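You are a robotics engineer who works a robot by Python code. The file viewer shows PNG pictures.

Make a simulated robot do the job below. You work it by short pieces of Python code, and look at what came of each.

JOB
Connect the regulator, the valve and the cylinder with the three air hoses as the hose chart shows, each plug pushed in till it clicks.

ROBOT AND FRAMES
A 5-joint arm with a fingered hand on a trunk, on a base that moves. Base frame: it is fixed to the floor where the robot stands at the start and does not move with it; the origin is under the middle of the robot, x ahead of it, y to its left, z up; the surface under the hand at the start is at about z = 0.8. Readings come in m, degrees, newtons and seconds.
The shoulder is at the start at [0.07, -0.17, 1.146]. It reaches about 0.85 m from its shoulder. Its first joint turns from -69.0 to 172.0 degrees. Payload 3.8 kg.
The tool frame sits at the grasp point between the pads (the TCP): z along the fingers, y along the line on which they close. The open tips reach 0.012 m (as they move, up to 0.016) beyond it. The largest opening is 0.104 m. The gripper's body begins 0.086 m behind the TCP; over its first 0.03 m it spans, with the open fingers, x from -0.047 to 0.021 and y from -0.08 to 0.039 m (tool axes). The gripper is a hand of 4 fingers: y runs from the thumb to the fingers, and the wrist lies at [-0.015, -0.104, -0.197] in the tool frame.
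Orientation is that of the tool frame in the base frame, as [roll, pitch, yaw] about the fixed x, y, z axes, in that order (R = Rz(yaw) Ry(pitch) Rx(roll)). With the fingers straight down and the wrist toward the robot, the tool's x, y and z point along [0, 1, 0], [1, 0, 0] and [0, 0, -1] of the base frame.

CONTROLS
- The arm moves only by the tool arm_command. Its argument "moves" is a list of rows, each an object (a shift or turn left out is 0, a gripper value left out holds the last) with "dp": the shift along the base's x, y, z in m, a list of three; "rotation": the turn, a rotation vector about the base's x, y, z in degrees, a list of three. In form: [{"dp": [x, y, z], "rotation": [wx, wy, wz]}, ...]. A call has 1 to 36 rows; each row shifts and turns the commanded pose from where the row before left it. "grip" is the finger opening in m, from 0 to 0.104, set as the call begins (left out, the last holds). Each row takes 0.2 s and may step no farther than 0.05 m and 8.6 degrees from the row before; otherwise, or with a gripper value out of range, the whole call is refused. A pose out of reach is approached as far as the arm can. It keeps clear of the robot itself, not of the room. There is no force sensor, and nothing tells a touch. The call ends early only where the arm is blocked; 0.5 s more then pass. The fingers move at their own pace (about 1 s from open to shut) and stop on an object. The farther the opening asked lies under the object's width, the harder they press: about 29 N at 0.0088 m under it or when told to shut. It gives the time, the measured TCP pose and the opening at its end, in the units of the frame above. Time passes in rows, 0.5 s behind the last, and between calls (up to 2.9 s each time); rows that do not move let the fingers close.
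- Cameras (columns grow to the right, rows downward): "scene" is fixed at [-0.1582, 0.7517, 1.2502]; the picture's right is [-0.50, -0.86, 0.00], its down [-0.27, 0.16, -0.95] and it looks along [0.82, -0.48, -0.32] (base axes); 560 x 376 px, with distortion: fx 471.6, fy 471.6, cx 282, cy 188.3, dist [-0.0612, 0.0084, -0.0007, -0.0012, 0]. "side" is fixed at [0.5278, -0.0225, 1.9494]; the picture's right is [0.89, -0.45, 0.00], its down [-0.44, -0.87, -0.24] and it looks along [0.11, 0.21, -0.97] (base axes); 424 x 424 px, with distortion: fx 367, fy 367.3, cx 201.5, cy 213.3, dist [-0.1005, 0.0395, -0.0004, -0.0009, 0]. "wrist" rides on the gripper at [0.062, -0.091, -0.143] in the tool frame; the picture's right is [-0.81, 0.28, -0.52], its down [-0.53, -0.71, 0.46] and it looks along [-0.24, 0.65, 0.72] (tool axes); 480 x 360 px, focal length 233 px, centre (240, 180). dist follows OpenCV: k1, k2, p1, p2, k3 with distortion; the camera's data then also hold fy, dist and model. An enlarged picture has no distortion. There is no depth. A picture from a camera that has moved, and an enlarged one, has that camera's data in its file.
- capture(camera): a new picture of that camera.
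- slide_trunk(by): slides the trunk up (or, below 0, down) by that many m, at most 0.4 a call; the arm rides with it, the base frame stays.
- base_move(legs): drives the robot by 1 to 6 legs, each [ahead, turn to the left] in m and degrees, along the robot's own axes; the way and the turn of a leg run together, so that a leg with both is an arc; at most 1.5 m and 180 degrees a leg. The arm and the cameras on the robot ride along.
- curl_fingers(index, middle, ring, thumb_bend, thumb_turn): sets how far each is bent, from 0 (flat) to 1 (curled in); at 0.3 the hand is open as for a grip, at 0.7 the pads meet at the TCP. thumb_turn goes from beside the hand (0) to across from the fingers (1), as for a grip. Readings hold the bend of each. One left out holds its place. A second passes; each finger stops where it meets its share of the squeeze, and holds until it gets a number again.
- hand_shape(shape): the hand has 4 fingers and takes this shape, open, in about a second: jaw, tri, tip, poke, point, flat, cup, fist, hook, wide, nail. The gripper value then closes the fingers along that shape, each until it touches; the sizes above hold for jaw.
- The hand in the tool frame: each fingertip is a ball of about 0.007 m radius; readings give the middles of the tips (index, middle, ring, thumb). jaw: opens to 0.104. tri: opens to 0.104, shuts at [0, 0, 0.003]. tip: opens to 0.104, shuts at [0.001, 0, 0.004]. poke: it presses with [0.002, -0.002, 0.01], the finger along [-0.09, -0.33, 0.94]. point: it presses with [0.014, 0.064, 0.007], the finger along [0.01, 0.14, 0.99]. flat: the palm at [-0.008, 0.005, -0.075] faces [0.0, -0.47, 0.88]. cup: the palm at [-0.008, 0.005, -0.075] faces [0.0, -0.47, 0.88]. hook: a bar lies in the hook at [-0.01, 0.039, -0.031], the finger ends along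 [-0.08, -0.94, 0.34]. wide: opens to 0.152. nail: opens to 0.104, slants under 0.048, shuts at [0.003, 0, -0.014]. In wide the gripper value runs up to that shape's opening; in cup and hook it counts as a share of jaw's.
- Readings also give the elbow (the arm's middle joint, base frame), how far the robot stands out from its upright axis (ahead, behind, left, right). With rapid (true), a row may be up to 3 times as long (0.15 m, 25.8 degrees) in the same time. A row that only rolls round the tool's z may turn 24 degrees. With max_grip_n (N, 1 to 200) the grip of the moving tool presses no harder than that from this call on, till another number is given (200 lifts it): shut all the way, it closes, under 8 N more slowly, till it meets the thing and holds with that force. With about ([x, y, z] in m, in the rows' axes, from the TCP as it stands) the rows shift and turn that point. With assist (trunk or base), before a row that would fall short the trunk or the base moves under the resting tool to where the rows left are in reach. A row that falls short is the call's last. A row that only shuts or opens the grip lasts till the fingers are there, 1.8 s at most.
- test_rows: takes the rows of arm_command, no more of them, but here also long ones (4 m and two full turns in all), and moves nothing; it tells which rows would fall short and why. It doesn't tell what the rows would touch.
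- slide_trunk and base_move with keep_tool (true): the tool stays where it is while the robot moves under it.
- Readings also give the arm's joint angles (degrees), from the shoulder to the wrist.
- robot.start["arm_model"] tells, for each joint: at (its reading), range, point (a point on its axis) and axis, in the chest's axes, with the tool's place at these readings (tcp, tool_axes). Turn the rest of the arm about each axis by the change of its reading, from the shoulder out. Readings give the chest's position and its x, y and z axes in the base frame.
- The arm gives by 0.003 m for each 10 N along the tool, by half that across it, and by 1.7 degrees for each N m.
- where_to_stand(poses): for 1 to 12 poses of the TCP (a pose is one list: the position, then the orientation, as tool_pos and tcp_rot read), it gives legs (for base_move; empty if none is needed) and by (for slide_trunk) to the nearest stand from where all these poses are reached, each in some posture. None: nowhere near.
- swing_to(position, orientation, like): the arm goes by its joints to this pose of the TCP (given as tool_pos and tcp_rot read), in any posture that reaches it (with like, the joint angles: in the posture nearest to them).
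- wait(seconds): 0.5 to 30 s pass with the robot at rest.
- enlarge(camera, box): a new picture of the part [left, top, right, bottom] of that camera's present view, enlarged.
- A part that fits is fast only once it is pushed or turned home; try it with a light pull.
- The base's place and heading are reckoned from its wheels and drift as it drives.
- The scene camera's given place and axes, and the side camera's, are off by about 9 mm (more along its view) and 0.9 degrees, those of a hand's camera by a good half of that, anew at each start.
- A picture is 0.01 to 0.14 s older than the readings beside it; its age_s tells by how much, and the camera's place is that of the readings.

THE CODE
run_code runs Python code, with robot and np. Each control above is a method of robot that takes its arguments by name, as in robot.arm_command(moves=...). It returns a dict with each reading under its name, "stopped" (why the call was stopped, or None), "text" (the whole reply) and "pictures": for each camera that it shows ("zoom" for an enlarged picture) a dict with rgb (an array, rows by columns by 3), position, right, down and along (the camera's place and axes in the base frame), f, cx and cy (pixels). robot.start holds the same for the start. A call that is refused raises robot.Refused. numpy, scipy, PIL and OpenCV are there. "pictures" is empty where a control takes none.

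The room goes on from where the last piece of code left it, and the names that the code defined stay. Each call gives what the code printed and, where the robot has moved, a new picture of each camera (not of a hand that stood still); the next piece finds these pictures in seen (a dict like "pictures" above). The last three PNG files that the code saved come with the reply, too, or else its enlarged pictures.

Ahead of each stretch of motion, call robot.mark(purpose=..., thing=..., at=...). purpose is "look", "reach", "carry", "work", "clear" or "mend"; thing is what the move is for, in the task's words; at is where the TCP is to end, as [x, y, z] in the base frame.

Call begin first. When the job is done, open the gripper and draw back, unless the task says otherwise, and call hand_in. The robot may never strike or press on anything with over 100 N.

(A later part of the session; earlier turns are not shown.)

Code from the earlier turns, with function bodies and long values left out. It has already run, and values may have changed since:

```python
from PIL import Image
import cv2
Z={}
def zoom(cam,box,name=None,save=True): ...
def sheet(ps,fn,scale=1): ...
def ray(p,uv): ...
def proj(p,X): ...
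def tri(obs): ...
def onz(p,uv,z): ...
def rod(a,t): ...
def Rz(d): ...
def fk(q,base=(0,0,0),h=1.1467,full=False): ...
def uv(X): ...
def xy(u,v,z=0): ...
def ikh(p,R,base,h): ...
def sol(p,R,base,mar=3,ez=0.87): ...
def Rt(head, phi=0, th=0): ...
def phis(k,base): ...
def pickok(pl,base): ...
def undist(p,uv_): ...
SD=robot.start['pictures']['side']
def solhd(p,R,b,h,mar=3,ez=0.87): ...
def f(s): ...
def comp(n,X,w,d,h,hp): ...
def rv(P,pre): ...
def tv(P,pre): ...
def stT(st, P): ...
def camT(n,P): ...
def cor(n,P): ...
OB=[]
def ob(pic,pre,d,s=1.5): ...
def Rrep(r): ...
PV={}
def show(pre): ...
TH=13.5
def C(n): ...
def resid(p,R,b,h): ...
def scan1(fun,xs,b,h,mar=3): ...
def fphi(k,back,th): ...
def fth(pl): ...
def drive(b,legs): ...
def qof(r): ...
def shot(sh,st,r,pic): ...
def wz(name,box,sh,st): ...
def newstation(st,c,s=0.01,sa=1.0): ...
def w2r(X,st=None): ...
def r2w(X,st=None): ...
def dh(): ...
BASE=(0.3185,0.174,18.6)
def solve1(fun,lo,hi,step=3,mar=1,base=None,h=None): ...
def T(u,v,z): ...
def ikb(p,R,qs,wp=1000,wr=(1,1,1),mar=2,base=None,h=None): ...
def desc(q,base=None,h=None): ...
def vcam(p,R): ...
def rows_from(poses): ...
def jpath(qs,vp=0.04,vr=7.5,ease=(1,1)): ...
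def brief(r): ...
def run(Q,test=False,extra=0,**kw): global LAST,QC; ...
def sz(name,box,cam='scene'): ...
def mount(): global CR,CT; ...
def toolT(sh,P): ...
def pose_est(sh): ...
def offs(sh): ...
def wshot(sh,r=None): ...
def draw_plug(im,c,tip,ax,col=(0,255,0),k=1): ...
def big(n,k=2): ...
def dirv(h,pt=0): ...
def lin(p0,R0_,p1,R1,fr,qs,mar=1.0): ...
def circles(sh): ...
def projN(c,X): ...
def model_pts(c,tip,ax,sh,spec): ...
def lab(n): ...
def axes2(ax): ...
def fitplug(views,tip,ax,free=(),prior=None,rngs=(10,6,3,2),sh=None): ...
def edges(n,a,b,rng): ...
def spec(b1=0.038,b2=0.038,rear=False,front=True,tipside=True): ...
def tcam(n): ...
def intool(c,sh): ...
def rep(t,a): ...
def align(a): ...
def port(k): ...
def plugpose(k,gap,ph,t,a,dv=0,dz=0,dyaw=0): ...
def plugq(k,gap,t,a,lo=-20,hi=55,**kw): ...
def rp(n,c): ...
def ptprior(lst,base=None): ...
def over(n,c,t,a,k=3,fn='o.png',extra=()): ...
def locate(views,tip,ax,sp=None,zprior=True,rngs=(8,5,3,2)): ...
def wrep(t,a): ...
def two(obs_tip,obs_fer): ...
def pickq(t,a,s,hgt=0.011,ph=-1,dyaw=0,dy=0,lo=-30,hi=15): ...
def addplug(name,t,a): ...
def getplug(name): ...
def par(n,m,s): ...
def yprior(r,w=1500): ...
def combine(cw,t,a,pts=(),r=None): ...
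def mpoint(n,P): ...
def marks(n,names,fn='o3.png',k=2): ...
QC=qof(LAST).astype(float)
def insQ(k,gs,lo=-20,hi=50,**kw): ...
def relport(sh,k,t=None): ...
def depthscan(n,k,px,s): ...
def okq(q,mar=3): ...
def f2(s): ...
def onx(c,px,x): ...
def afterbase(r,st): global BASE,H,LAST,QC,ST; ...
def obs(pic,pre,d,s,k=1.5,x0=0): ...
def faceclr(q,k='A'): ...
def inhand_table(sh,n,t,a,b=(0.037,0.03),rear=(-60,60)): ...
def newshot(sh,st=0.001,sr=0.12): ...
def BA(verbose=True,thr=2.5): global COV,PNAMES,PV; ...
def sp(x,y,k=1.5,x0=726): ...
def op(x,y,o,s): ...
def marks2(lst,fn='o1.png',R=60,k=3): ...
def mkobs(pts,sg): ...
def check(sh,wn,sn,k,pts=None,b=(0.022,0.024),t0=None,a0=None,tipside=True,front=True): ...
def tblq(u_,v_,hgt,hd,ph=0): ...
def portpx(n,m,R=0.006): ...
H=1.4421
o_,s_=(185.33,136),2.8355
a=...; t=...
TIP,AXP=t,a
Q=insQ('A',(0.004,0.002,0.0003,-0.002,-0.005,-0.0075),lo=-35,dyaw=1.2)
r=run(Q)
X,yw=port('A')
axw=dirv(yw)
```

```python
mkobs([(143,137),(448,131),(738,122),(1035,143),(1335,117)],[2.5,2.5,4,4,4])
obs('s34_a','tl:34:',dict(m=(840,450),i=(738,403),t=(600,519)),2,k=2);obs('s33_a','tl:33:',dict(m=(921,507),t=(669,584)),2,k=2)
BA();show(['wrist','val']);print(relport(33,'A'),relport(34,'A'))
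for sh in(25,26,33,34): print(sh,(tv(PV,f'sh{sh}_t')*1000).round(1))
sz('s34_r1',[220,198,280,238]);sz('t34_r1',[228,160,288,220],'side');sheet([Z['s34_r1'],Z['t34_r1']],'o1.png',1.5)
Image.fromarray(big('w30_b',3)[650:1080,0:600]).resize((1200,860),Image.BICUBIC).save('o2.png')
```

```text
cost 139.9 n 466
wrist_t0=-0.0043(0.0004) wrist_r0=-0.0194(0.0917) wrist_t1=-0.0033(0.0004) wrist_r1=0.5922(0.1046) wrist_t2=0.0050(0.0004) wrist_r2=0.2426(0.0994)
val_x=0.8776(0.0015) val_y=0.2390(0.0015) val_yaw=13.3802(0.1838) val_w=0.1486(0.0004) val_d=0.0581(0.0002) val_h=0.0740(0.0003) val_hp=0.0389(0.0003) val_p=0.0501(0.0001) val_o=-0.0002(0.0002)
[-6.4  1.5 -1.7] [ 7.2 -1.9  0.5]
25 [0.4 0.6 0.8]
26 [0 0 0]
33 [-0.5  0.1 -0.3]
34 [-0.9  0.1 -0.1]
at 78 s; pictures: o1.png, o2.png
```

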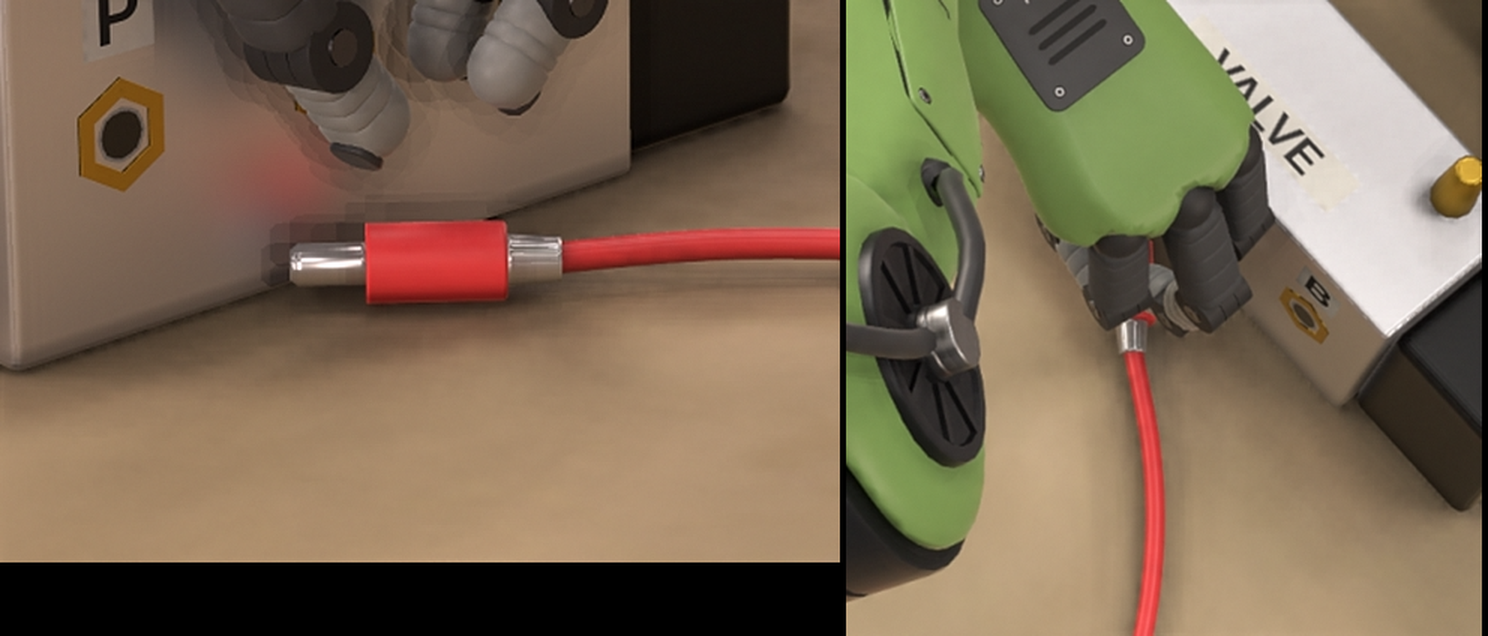

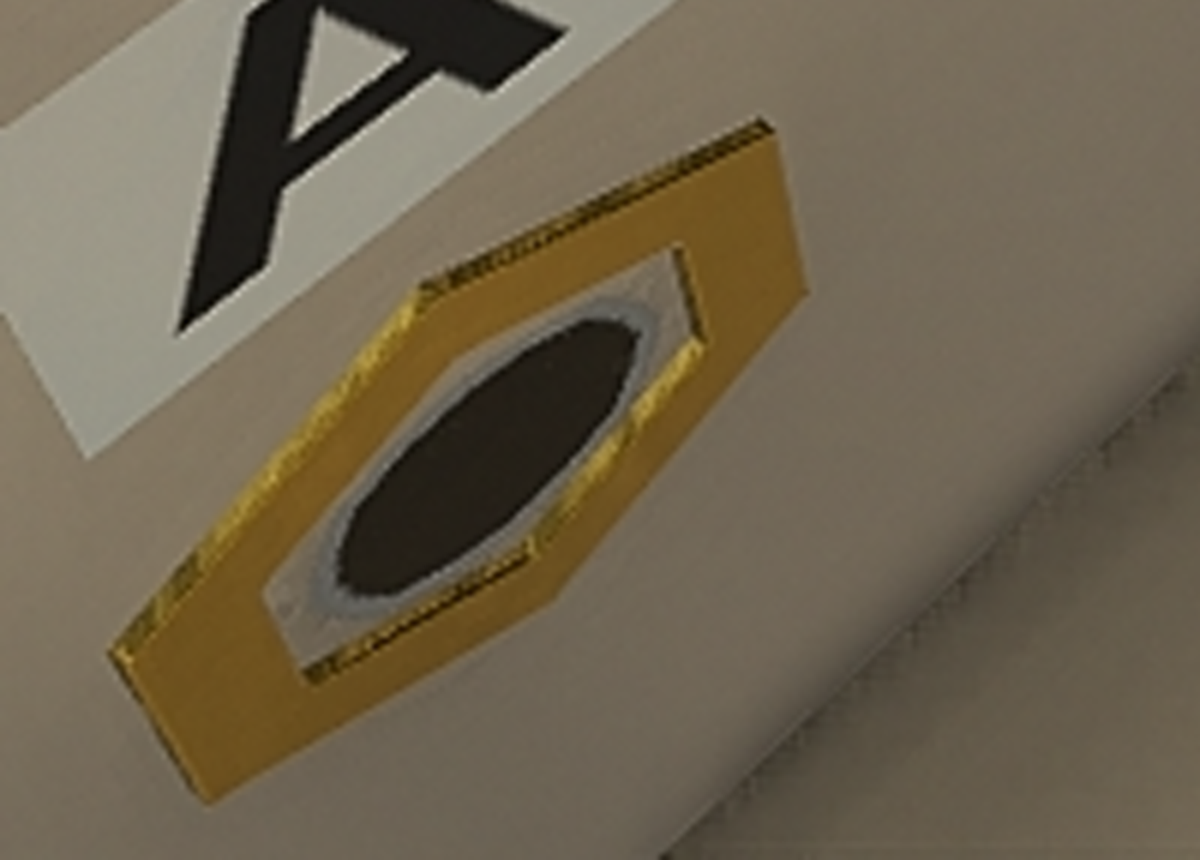

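```python
F=tri([(C('s34_r1'),sp(563,257,x0=0)),(C('t34_r1'),sp(1133,351,x0=846))]);print(uv(F[0]),F[1])
Tp=onz(C('s34_r1'),sp(290,265,x0=0),PV['z0']+0.0072);print(uv(Tp),np.linalg.norm(Tp-F[0]))
a1=(Tp-F[0])/np.linalg.norm(Tp-F[0]);t1=F[0]+a1*0.05;wrep(t1,a1)
for s in (0.034,0.038):
  for dyaw in(-35,-40,-45):
    q=pickq(t1,a1,s,dyaw=dyaw,hgt=0.012,ph=0);print(s,dyaw,desc(q),faceclr(q))
for d in (-15,-20,-25,-30):
    b=(BASE[0],BASE[1],BASE[2]+d)
    print(d,'A:',[desc(x[1],base=b) for g in (0.004,-0.026) for x in solve1(lambda ph:plugpose('A',g,ph,TIP,AXP),-35,45,base=b)])
    for u_,v_ in [(0.86,-0.08),(0.86,-0.12),(0.82,-0.125),(0.86,-0.16)]:
        print('    ',u_,v_,[(hd,[round(x[0]) for x in solve1(lambda th:(T(u_,v_,0.811),Rt(hd+TH-dh(),0,th)),-30,20,base=b)]) for hd in (10,20,25,30,35)])
pts=[(256,196),(252,215),(245,240),(235,265),(229,290),(232,303),(245,309),(280,309),(320,303),(340,290)]
print([uv(onz(C('sd0'),undist(SD,p),0.806))[:2].round(3).tolist() for p in pts])
```

```text
[0.8711 0.0061 0.8082] [0.0005 0.0005]
[0.9014 0.0456 0.8084] 0.049799322385975835
tip uvz [0.9016 0.0458 0.8084] head 52.5 pitch 0.3
0.034 -35 q [-21.1  32.3  79.9 -80.2 142.2] uvz [0.8812 0.0186 0.8114] head 17.5 th -9.9 phi 0.0 [6.0, 2.9, 2.9, 17.8, 16.8, 4.8]
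0.034 -40 q [-20.   31.7  79.1 -81.9 146.8] uvz [0.8811 0.0186 0.8114] head 12.5 th -11.9 phi 0.0 [7.6, 5.8, 7.1, 21.3, 22.1, 9.4]
0.034 -45 q [-18.9  31.2  78.1 -83.6 151.3] uvz [0.8812 0.0186 0.8114] head 7.5 th -13.8 phi 0.0 [9.2, 8.7, 11.3, 24.6, 27.4, 14.0]
0.038 -35 q [-21.8  32.4  80.4 -80.1 142.7] uvz [0.8788 0.0154 0.8114] head 17.5 th -10.0 phi -0.0 [8.4, 5.3, 5.4, 20.3, 19.2, 7.4]
0.038 -40 q [-20.8  31.8  79.6 -81.7 147.3] uvz [0.8787 0.0154 0.8114] head 12.5 th -12.0 phi 0.0 [10.0, 8.3, 9.6, 23.7, 24.6, 12.0]
0.038 -45 q [-19.6  31.2  78.7 -83.4 151.8] uvz [0.8787 0.0154 0.8114] head 7.5 th -13.9 phi 0.0 [11.6, 11.2, 13.8, 27.1, 29.9, 16.6]
-15 A: ['q [   1.1   24.4   75.1 -100.   133.4] uvz [0.8762 0.0271 0.8435] head -3.4 th -1.1 phi 3.6', 'q [  6.1  25.5  67.9 -97.2 131.1] uvz [0.9062 0.027  0.8435] head -3.4 th -1.1 phi 3.6']
     0.86 -0.08 [(10, [-2]), (20, [6]), (25, []), (30, []), (35, [])]
     0.86 -0.12 [(10, [-8]), (20, [-4]), (25, [-2]), (30, [2]), (35, [7, 16])]
     0.82 -0.125 [(10, [-6]), (20, [-1]), (25, [2]), (30, [7]), (35, [])]
     0.86 -0.16 [(10, [-13]), (20, [-9]), (25, [-7]), (30, [-5]), (35, [-3])]
-20 A: ['q [  3.3  22.   75.9 -97.4 129.2] uvz [0.8762 0.0266 0.8434] head -3.5 th -0.8 phi 8.9', 'q [  8.4  22.9  68.5 -94.8 127.1] uvz [0.9062 0.0265 0.8434] head -3.5 th -0.8 phi 8.9']
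     0.86 -0.08 [(10, []), (20, []), (25, []), (30, []), (35, [])]
     0.86 -0.12 [(10, [2]), (20, []), (25, []), (30, []), (35, [])]
     0.82 -0.125 [(10, [2]), (20, []), (25, []), (30, []), (35, [])]
     0.86 -0.16 [(10, [-7]), (20, [-3]), (25, [0, 20]), (30, [5, 14]), (35, [])]
-25 A: ['q [  5.7  19.2  75.7 -95.  124.8] uvz [0.8762 0.0261 0.8433] head -3.6 th -0.5 phi 13.9', 'q [ 10.9  19.9  68.2 -92.4 122.9] uvz [0.9062 0.0261 0.8433] head -3.6 th -0.5 phi 13.9']
     0.86 -0.08 [(10, []), (20, []), (25, []), (30, []), (35, [])]
     0.86 -0.12 [(10, []), (20, []), (25, []), (30, []), (35, [])]
     0.82 -0.125 [(10, []), (20, []), (25, []), (30, []), (35, [])]
     0.86 -0.16 [(10, []), (20, []), (25, []), (30, []), (35, [])]
-30 A: ['q [  8.2  16.1  74.7 -92.6 120.3] uvz [0.8762 0.0257 0.8431] head -3.6 th -0.2 phi 18.6', 'q [ 13.7  16.8  66.9 -90.1 118.6] uvz [0.9062 0.0257 0.8431] head -3.6 th -0.2 phi 18.5']
     0.86 -0.08 [(10, []), (20, []), (25, []), (30, []), (35, [])]
     0.86 -0.12 [(10, []), (20, []), (25, []), (30, []), (35, [])]
     0.82 -0.125 [(10, []), (20, []), (25, []), (30, []), (35, [])]
     0.86 -0.16 [(10, []), (20, []), (25, []), (30, []), (35, [])]
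[[0.867, -0.002], [0.815, -0.041], [0.744, -0.088], [0.668, -0.127], [0.603, -0.173], [0.585, -0.209], [0.604, -0.248], [0.686, -0.318], [0.793, -0.386], [0.868, -0.398]]
at 78 s; pictures: none, as the robot has not moved
```

```python
OFF=np.array([-0.0003,0.0,0.002])
qg=pickq(t1,a1,0.034,dyaw=-36,hgt=0.0122,ph=0,dy=0.0008);pg,Rg=fk(qg,BASE,H);bk=-dirv(TH-dh())
pc,Rc=fk(QC,BASE,H)
qa=ikb(pc+bk*0.010,fk(QC*0.7+qg*0.3,BASE,H)[1],QC)
qb=ikb(pg+[0,0,0.024]+bk*0.002,Rg,qg)
Qa=jpath([QC,qa,qb],vp=0.015,vr=6.5,ease=(1,0))
Q=list(Qa)+[ikb(pg+[0,0,dz],Rg,qg) for dz in (0.015,0.007,0.002,0)]
for q in Q: print(desc(q),faceclr(q)[:3])
robot.mark(purpose='mend',thing='dropped red hose plug',at=[float(v) for v in pg])
r=run(Q,grip=0.033)
Q=[QC,QC,ikb(pg+bk*0.003,Rg,qg),ikb(pg+bk*0.008,Rg,qg),ikb(pg+bk*0.014+[0,0,0.002],Rg,qg)]
r=run(Q,grip=0.014,max_grip_n=6);wshot(35)
wz('w35_a',[180,175,300,265],35,2);sz('s35_a',[225,198,285,238]);sheet([Z['w35_a'],Z['s35_a']],'o1.png',1.5)
```

```text
q [  -2.6   30.2   64.6 -104.9  142.3] uvz [0.8875 0.028  0.8435] head -1.7 th -2.1 phi -14.0 [7.1, 5.9, 4.2]
q [  -4.8   30.3   68.  -104.4  142.7] uvz [0.8846 0.0288 0.8437] head -0.0 th -2.9 phi -12.9 [9.3, 8.1, 6.8]
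q [  -9.1   30.5   74.1 -102.6  143.5] uvz [0.8791 0.0292 0.8439] head 3.3 th -4.5 phi -10.6 [13.5, 12.2, 11.6]
q [-15.2  31.3  80.5 -98.1 144.2] uvz [0.8726 0.0227 0.8411] head 8.1 th -6.6 phi -7.6 [18.2, 16.5, 16.6]
q [-19.8  32.4  84.6 -92.3 144.7] uvz [0.8735 0.0209 0.8391] head 12.6 th -9.0 phi -4.4 [15.6, 13.5, 14.0]
q [-23.7  33.9  86.4 -85.  144.9] uvz [0.8794 0.0178 0.8354] head 17.1 th -11.4 phi -1.4 [8.0, 5.4, 6.2]
q [-22.6  33.4  83.8 -83.3 144.2] uvz [0.8814 0.0177 0.8265] head 16.9 th -11.0 phi -0.9 [6.0, 3.3, 3.9]
q [-21.8  32.8  81.7 -81.8 143.7] uvz [0.8814 0.0177 0.8185] head 16.7 th -10.7 phi -0.4 [6.0, 3.3, 3.7]
q [-21.2  32.4  80.4 -80.8 143.4] uvz [0.8815 0.0177 0.8135] head 16.6 th -10.5 phi -0.1 [6.0, 3.2, 3.6]
q [-21.   32.3  79.8 -80.4 143.3] uvz [0.8815 0.0177 0.8115] head 16.5 th -10.4 phi -0.0 [6.0, 3.2, 3.5]
t 80.3 stopped None pos [0.8544, 0.2041, 0.8147] rot [-180.0, -10.7, 28.5] open 0.0292 q [-21.4  32.5  80.8 -80.9 143.6] chest [0.3165, 0.1757, 1.4422] [-0.897, 0.043]
   tips [[0.0089, 0.0228, 0.0047], [-0.0088, 0.0226, 0.0041], [-0.0253, -0.0074, -0.0549], [-0.0002, -0.0245, 0.0038]] [0.57, 0.57, 0.95, 0.59, 1.0]
   aim [0.8545 0.2032 0.8115] q [-21.   32.3  79.8 -80.4 143.3] err mm [-0.1  0.9  3.2] rot err [ 0.2 -0.3  0.1]
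t 82.0 stopped None pos [0.8413, 0.2005, 0.8171] rot [-179.5, -10.4, 28.4] open 0.0146 q [-23.4  32.1  83.8 -81.9 144.5] chest [0.3164, 0.1755, 1.4422] [-0.897, 0.043]
   tips [[0.008, 0.0125, 0.0025], [-0.0083, 0.014, 0.0039], [-0.0245, -0.0047, -0.0628], [0.0007, -0.0103, 0.0017]] [0.67, 0.65, 1.0, 0.65, 1.0]
   aim [0.8408 0.2003 0.8136] q [-22.9  31.8  82.7 -81.7 144.2] err mm [0.5 0.2 3.5] rot err [ 0.2 -0.2  0.2]
at 82 s; pictures: scene, wrist, side, o1.png
```

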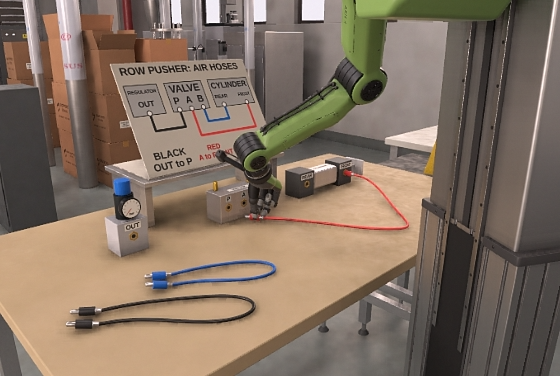

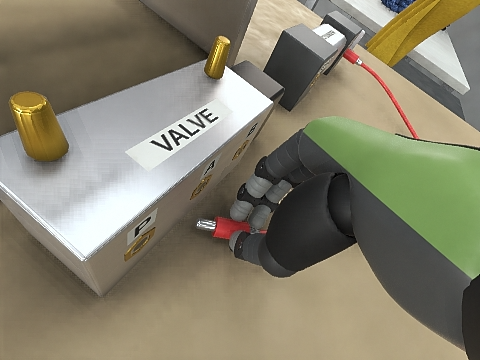

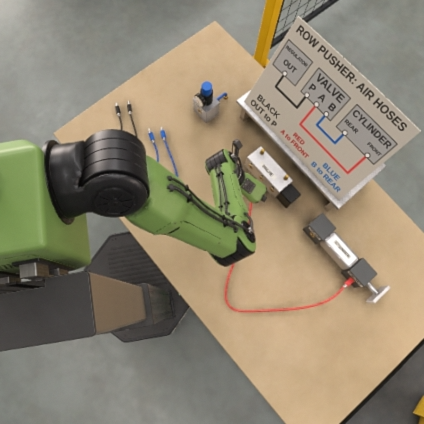

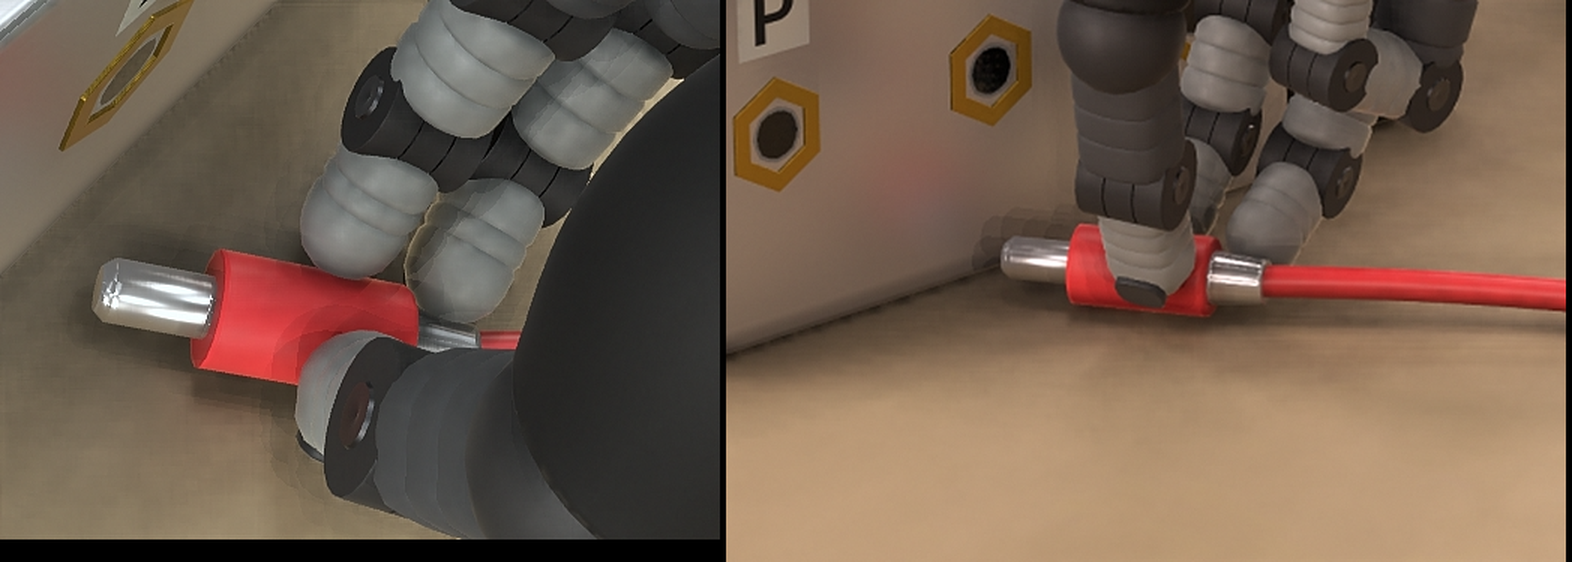

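```python
pc,Rc=fk(QC,BASE,H)
r=run([QC,ikb(pc+[0,0,-0.003]+bk*0.001,Rc,QC)])
r=robot.base_move(legs=[[0,-15.5]]);afterbase(r,3);wshot(36)
wz('w36_a',[180,175,300,265],36,3);Image.fromarray(big('W36')).save('o1.png');Image.fromarray(big('w36_a')).save('o2.png')
```

```text
t 82.7 stopped None pos [0.8394, 0.2007, 0.8142] rot [-179.7, -9.9, 28.0] open 0.0133 q [-22.7  31.7  82.8 -82.1 144.2] chest [0.3164, 0.1758, 1.4423] [-0.897, 0.043]
   tips [[0.0084, 0.0127, 0.0038], [-0.0097, 0.0151, 0.0041], [-0.0251, -0.0067, -0.0602], [0.0003, -0.0126, 0.0019]] [0.66, 0.64, 0.98, 0.65, 1.0]
   aim [0.8398 0.2001 0.8106] q [-22.6  31.5  82.1 -81.2 144.1] err mm [-0.4  0.6  3.6] rot err [-0.3 -0.1 -0.2]
t 84.2 stopped None pos [0.8267, 0.0596, 0.8141] rot [-179.7, -9.9, 12.4] open 0.0132 q [-22.7  31.7  82.8 -82.1 144.2] chest [0.3161, 0.1754, 1.4422] [-0.895, 0.045]
   tips [[0.0084, 0.0137, 0.0039], [-0.0082, 0.015, 0.0033], [-0.0245, -0.0066, -0.0592], [0.0007, -0.0129, 0.0035]] [0.65, 0.64, 0.96, 0.66, 1.0]
[0.3129, 0.1711, 56.7] [[0.5496, 0.8354, 0.0002], [-0.8354, 0.5496, 0.0001], [0.0, -0.0002, 1.0]]
BASE (0.3161, 0.1754, 56.65954458505024) 1.4422 FK-read [-0.0741 -0.441   0.0654]
at 84 s; pictures: scene, wrist, side, o1.png, o2.png
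```

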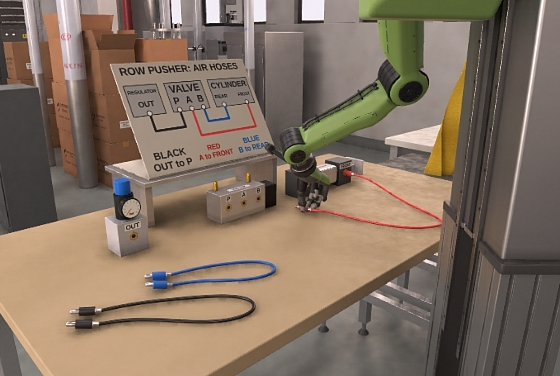

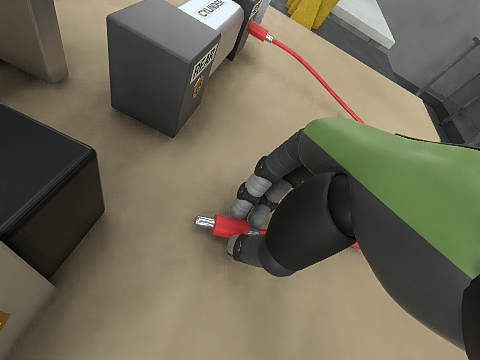

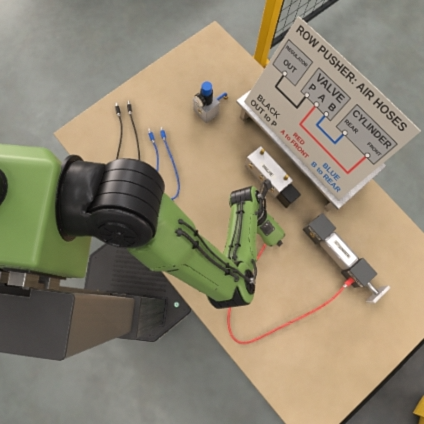

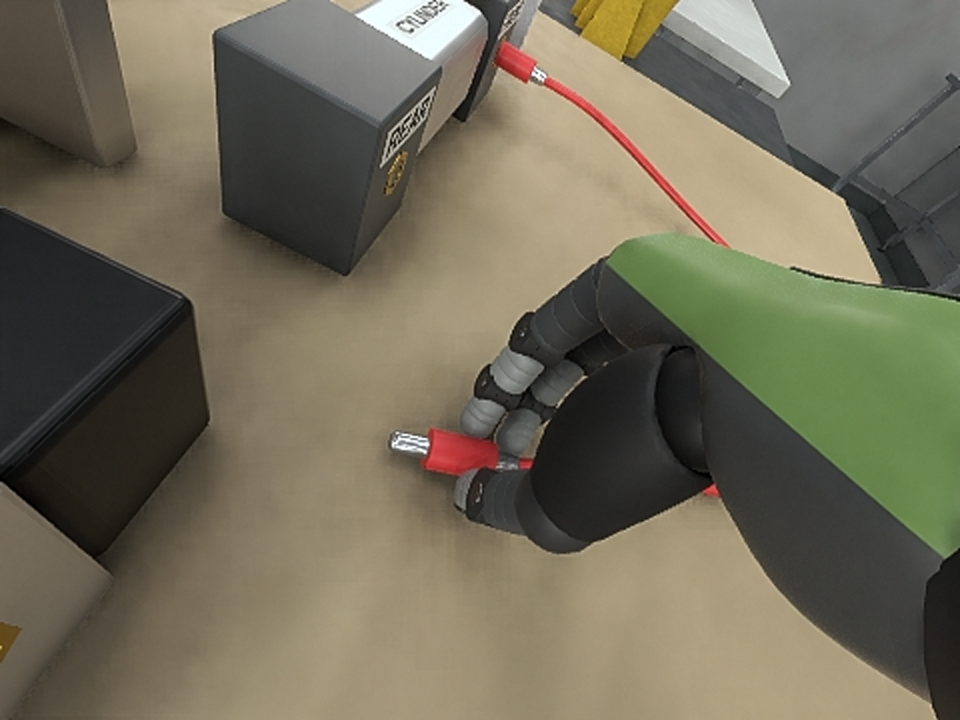

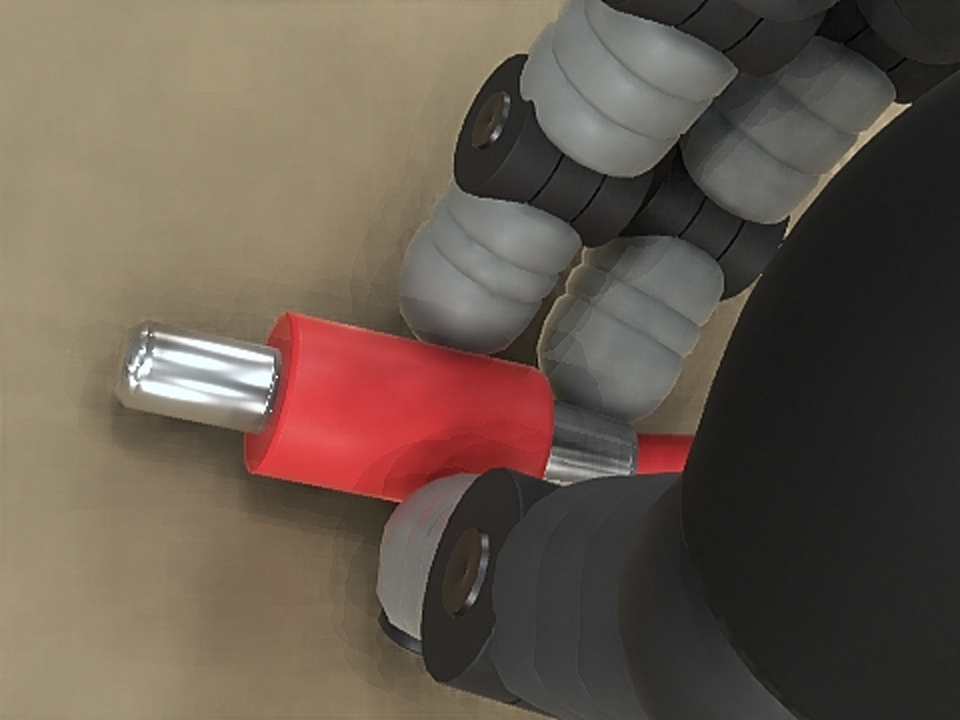

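```python
OFF=np.zeros(3);pc,Rc=fk(QC,BASE,H);print(desc(QC))
hgt=pc[2]-PV['z0']
Q=jpath([QC,tblq(0.842,-0.148,hgt+0.0008,2)],vp=0.014,vr=6)
for q in Q: print(desc(q))
r=run(Q)
r=robot.arm_command(moves=[dict(dp=[0,0,0])],grip=0.028);LAST=r;brief(r);wshot(37)
wz('w37_a',[180,175,300,265],37,3);sz('s37_a',[275,180,335,220]);sheet([Z['w37_a'],Z['s37_a']],'o1.png',1.5)
wz('w37_b',[100,20,280,170],37,3);marks('w37_b',['cyl:R:'+k for k in('tfl','tfr','tbl','bfl','bbl','port')],'o2.png')
```

```text
q [-22.7  31.7  82.8 -82.1 144.2] uvz [ 0.8245 -0.1175  0.8142] head 0.6 th -10.0 phi 0.3
q [-22.7  31.7  82.8 -82.1 144.2] uvz [ 0.8245 -0.1175  0.8142] head 0.6 th -10.0 phi 0.3
q [-23.   32.   82.5 -81.4 144.5] uvz [ 0.8265 -0.121   0.8141] head 0.7 th -10.4 phi 0.3
q [-23.5  32.7  81.9 -79.9 145. ] uvz [ 0.8304 -0.128   0.8141] head 1.0 th -11.1 phi 0.2
q [-24.2  33.7  81.1 -77.8 145.7] uvz [ 0.836  -0.1379  0.8144] head 1.5 th -12.3 phi 0.1
q [-24.7  34.4  80.5 -76.4 146.3] uvz [ 0.84   -0.1448  0.8148] head 1.8 th -13.0 phi 0.0
q [-25.   34.7  80.2 -75.6 146.5] uvz [ 0.842  -0.1483  0.8151] head 2.0 th -13.4 phi 0.0
t 86.4 stopped None pos [0.8493, 0.0321, 0.8143] rot [180.0, -13.2, 14.0] open 0.0139 q [-25.1  34.7  80.4 -75.7 146.3] chest [0.3164, 0.1753, 1.4422] [-0.895, 0.045]
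   tips [[0.0084, 0.0137, 0.0039], [-0.0082, 0.015, 0.0033], [-0.0255, -0.0067, -0.0566], [-0.0001, -0.0146, 0.0022]] [0.65, 0.64, 0.96, 0.65, 1.0]
   aim [0.8501 0.0327 0.8151] q [-25.   34.7  80.2 -75.6 146.5] err mm [-0.8 -0.6 -0.8] rot err [-0.1  0.2  0.1]
t 87.4 stopped None pos [0.8495, 0.0321, 0.8141] rot [180.0, -13.2, 14.0] open 0.0276 q [-25.1  34.7  80.3 -75.6 146.3] chest [0.3164, 0.1754, 1.4422] [-0.895, 0.045]
   tips [[0.009, 0.0214, 0.0043], [-0.0077, 0.0214, 0.0044], [-0.0256, -0.0078, -0.0552], [0.0, -0.0224, 0.0034]] [0.59, 0.59, 0.95, 0.6, 1.0]
cyl:R:tfl [257.3 188.9]
cyl:R:tfr [337.1 100. ]
cyl:R:tbl [47.7 83. ]
cyl:R:bfl [219.3 360.5]
cyl:R:bbl [ 68.7 287.5]
cyl:R:port [279.9 232.4]
at 87 s; pictures: scene, wrist, side, o1.png, o2.png
```

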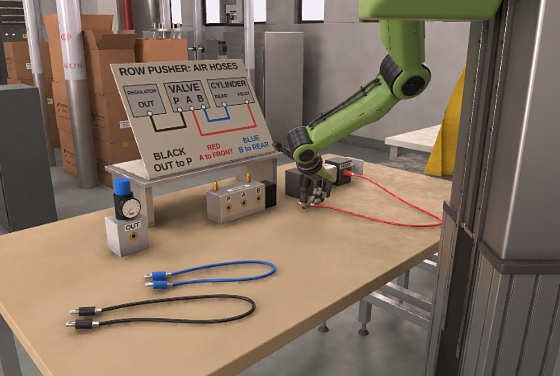

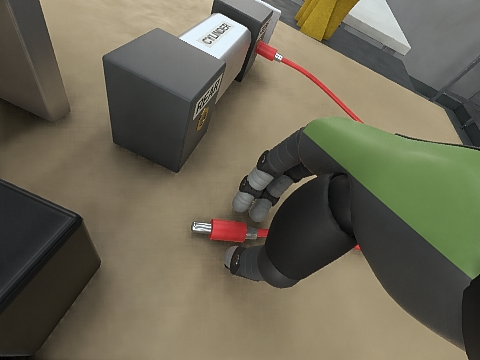

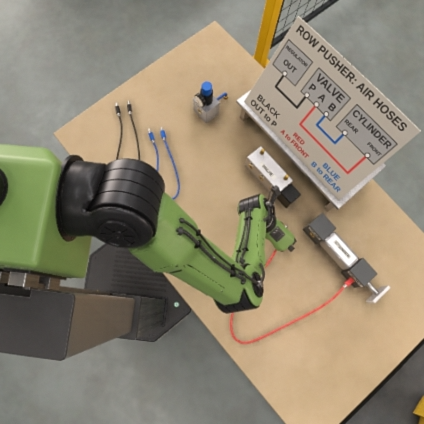

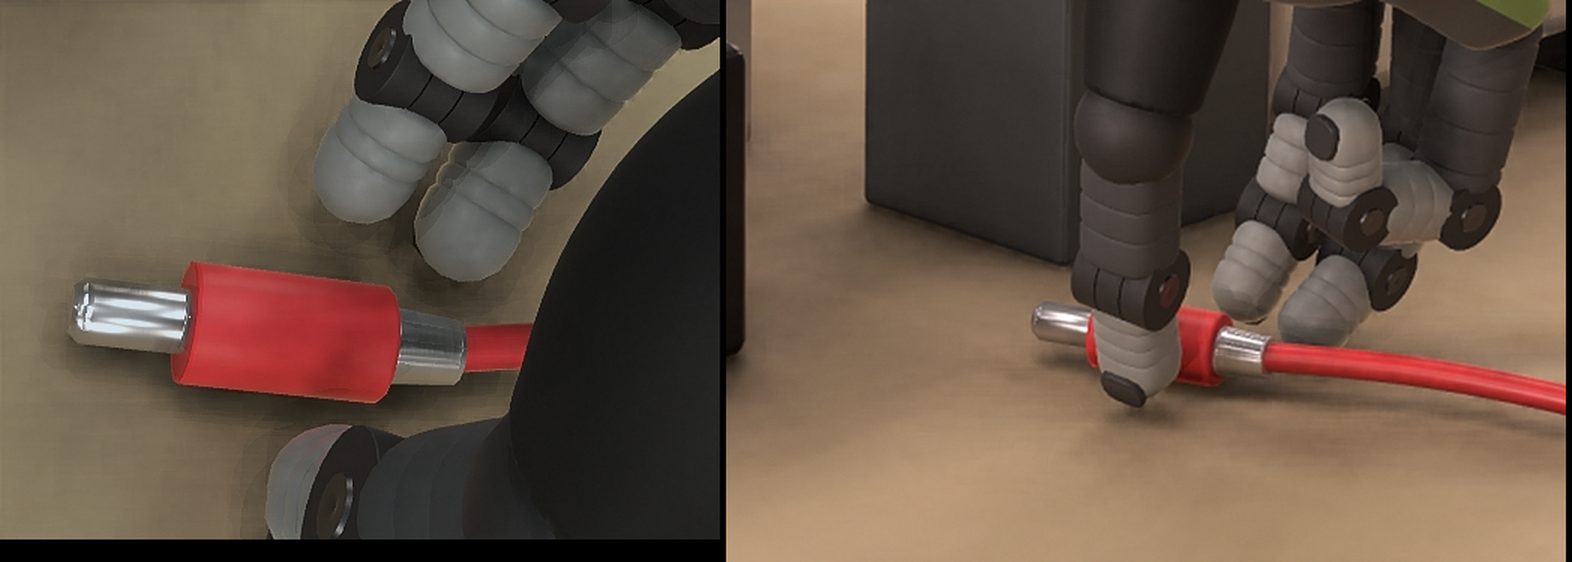

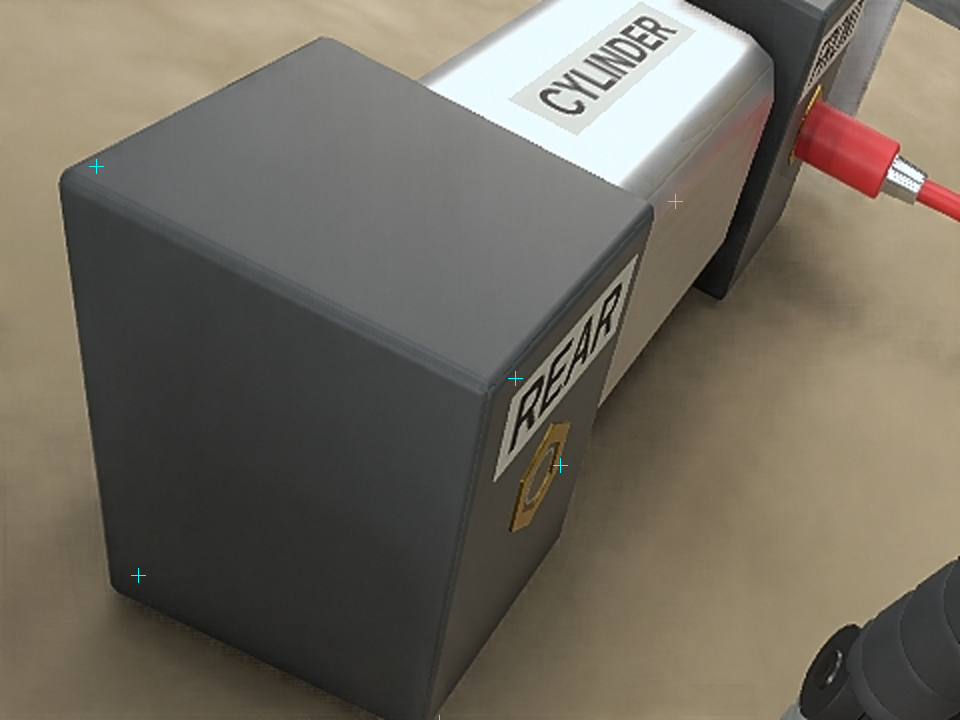

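```python
obs('w37_b','cyl:R:',dict(tfl=(487,393),tfr=(651,207),tbl=(64,178),tbr=(324,39),bbl=(114,588),bfr=(559,538)),2.5,k=2);obs('w37_b','cyl:R:',dict(port=(540,476)),1.2,k=2);obs('w37_b','cyl:F:',dict(bfl=(721,298)),2.5,k=2)
obs('s37_a','tl:37:',dict(i=(1246,285),m=(1311,312)),2,x0=726)
a1=dirv(TH+20);t1=xy(0.875,-0.14,PV['z0']+0.0075);addplug('r1d',t1,a1)
obs('w37_a','fr:r1d',dict(tip=(71,311),fer=(460,352)),1.5);obs('s37_a','fr:r1d',dict(tip=(1035,320),fer=(1267,355)),1.5,x0=726)
BA();show(['st3']);t1,a1=getplug('r1d');print(offs(37))
OFF=offs(37)[0]
for dyaw in(0,3):
    q=pickq(t1,a1,0.028,dyaw=dyaw,hgt=0.0100,ph=0,hi=20);print(dyaw,desc(q))
```

```text
cost 168.6 n 496
  outlier s37_a tl:37:m [-2.83   7.848]
st3_x=-0.0003(0.0018) st3_y=0.0047(0.0028) st3_a=1.2587(0.2552)
tip uvz [ 0.8773 -0.1392  0.8075] head 19.8 pitch -1.2
(array([0.    , 0.0003, 0.0004]), array([-0.1145,  0.1891,  0.262 ]))
0 q [-26.   36.5  79.2 -68.1 128.8] uvz [ 0.8509 -0.1492  0.8106] head 19.8 th -6.2 phi 0.0
3 q [-26.3  36.7  79.4 -67.2 125.9] uvz [ 0.851  -0.1492  0.8106] head 22.8 th -4.9 phi -0.0
at 87 s; pictures: none, as the robot has not moved
```

```python
OB[:]=[o for o in OB if not(o[0]=='s37_a' and o[1]=='tl:37:m')]
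OFF[2]=-0.0002
qg=pickq(t1,a1,0.0280,dyaw=1.5,hgt=0.0102,ph=0,hi=20);pg,Rg=fk(qg,BASE,H)
Q=list(jpath([QC,ikb(pg+[0,0,0.002],Rg,qg)],vp=0.008,vr=7,ease=(1,0)))+[qg]
robot.mark(purpose='mend',thing='dropped red hose plug',at=[float(v) for v in pg])
r=run(Q);wshot(38)
wz('w38_a',[180,175,300,265],38,3);sz('s38_a',[275,180,335,220]);sheet([Z['w38_a'],Z['s38_a']],'o1.png',1.5)
t,a=inhand_table(38,'w38_a',t1+[0,0,0.001],np.r_[a1[:2],0],b=(0.037,0.028),rear=(-40,70))
```

```text
t 88.6 stopped None pos [0.8604, 0.0358, 0.8111] rot [179.8, -5.5, 33.7] open 0.0278 q [-26.3  36.7  79.6 -68.  127.4] chest [0.3159, 0.1753, 1.4423] [-0.895, 0.045]
   tips [[0.009, 0.0214, 0.0043], [-0.0074, 0.0217, 0.0033], [-0.0256, -0.0078, -0.0552], [0.0, -0.0224, 0.0034]] [0.59, 0.6, 0.95, 0.6, 1.0]
   aim [0.8597 0.0369 0.8114] q [-26.3  36.7  79.6 -67.7 127.5] err mm [ 0.7 -1.1 -0.3] rot err [-0.3  0.1  0.2]
tip in tool mm [28.25 -1.57  6.12] axis [0.9949 0.0275 0.0954] yaw 1.6 pitch(z) 5.5 at x=0: [ 0.   -2.35  3.41]
median res px 0.39
tip in tool mm [29.16 -0.52  6.79] axis [0.9952 0.0216 0.0953] yaw 1.2 pitch(z) 5.5 at x=0: [ 0.   -1.15  4.  ]
body rear x -0.010652638763985832 TCP height 0.011028966521362649
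at 89 s; pictures: scene, wrist, side, o1.png, fit.png
```

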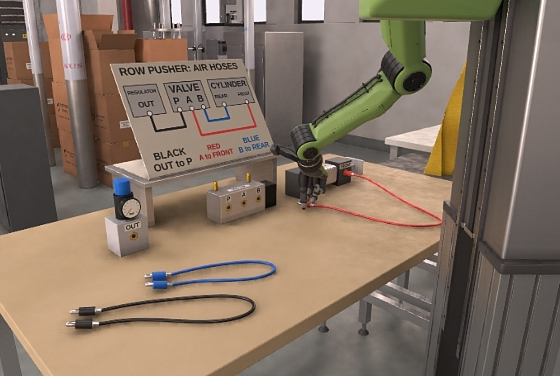

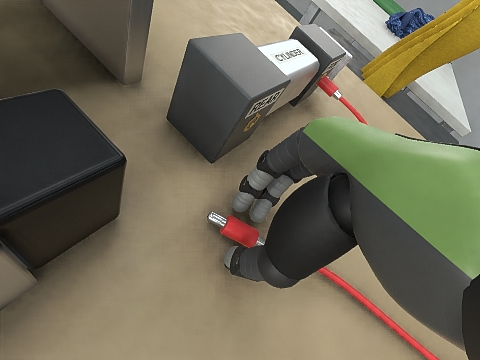

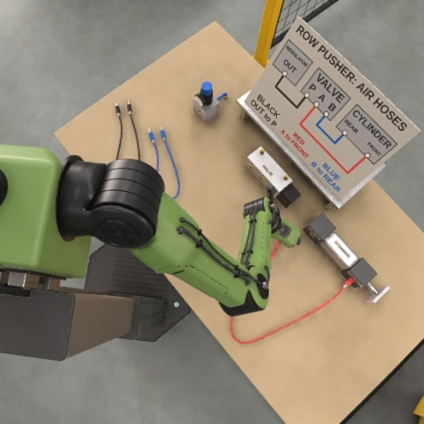

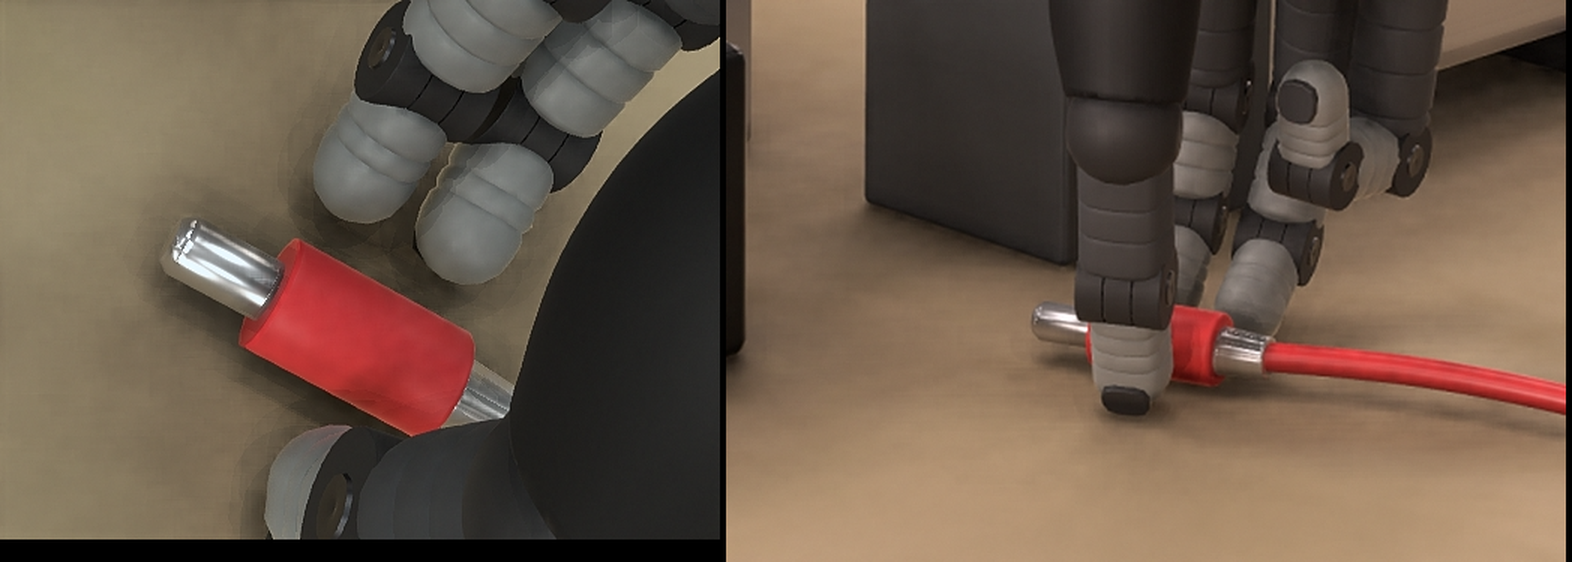

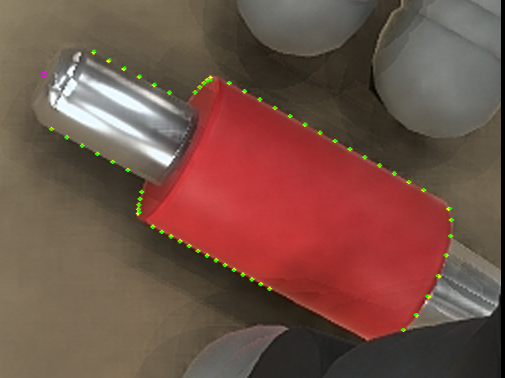

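```python
q=ikb(pg+[0,0,-0.0009]+Rg@np.array([0,-0.0005,0]),Rg@rod([1,0,0],np.radians(-1.2)),QC);print(desc(q))
r=run([QC,q],extra=3,grip=0.0,max_grip_n=12);wshot(39)
wz('w39_a',[190,185,280,252.5],39,3);sz('s39_a',[275,180,335,220]);sheet([Z['w39_a'],Z['s39_a']],'o1.png',1.5)
t,a,_=fitplug([('w39_a',tcam('w39_a'),spec(0.02,0.024,rear=(20,70)))],t,a,prior=yprior(LAST));rep(t,a)
```

```text
q [-25.8  36.5  79.2 -68.3 127.2] uvz [ 0.8508 -0.1488  0.8106] head 21.0 th -5.3 phi -0.2
t 89.9 stopped None pos [0.8599, 0.0372, 0.8116] rot [179.6, -5.2, 33.3] open 0.0101 q [-26.   36.6  79.6 -68.6 127.2] chest [0.3155, 0.1748, 1.4425] [-0.895, 0.045]
   tips [[0.009, 0.0112, 0.0049], [-0.0087, 0.0135, 0.0028], [-0.0255, -0.007, -0.0559], [0.0004, -0.0136, 0.0028]] [0.66, 0.66, 0.96, 0.66, 1.0]
   aim [0.8594 0.0373 0.8106] q [-25.8  36.5  79.2 -68.3 127.2] err mm [ 0.5 -0.1  1. ] rot err [-0.2 -0.1  0.1]
median res px 0.22
tip in tool mm [28.59 -1.39  7.15] axis [ 0.9946 -0.0105  0.1028] yaw -0.6 pitch(z) 5.9 at x=0: [ 0.   -1.09  4.2 ]
at 90 s; pictures: scene, wrist, side, o1.png, fit.png
```

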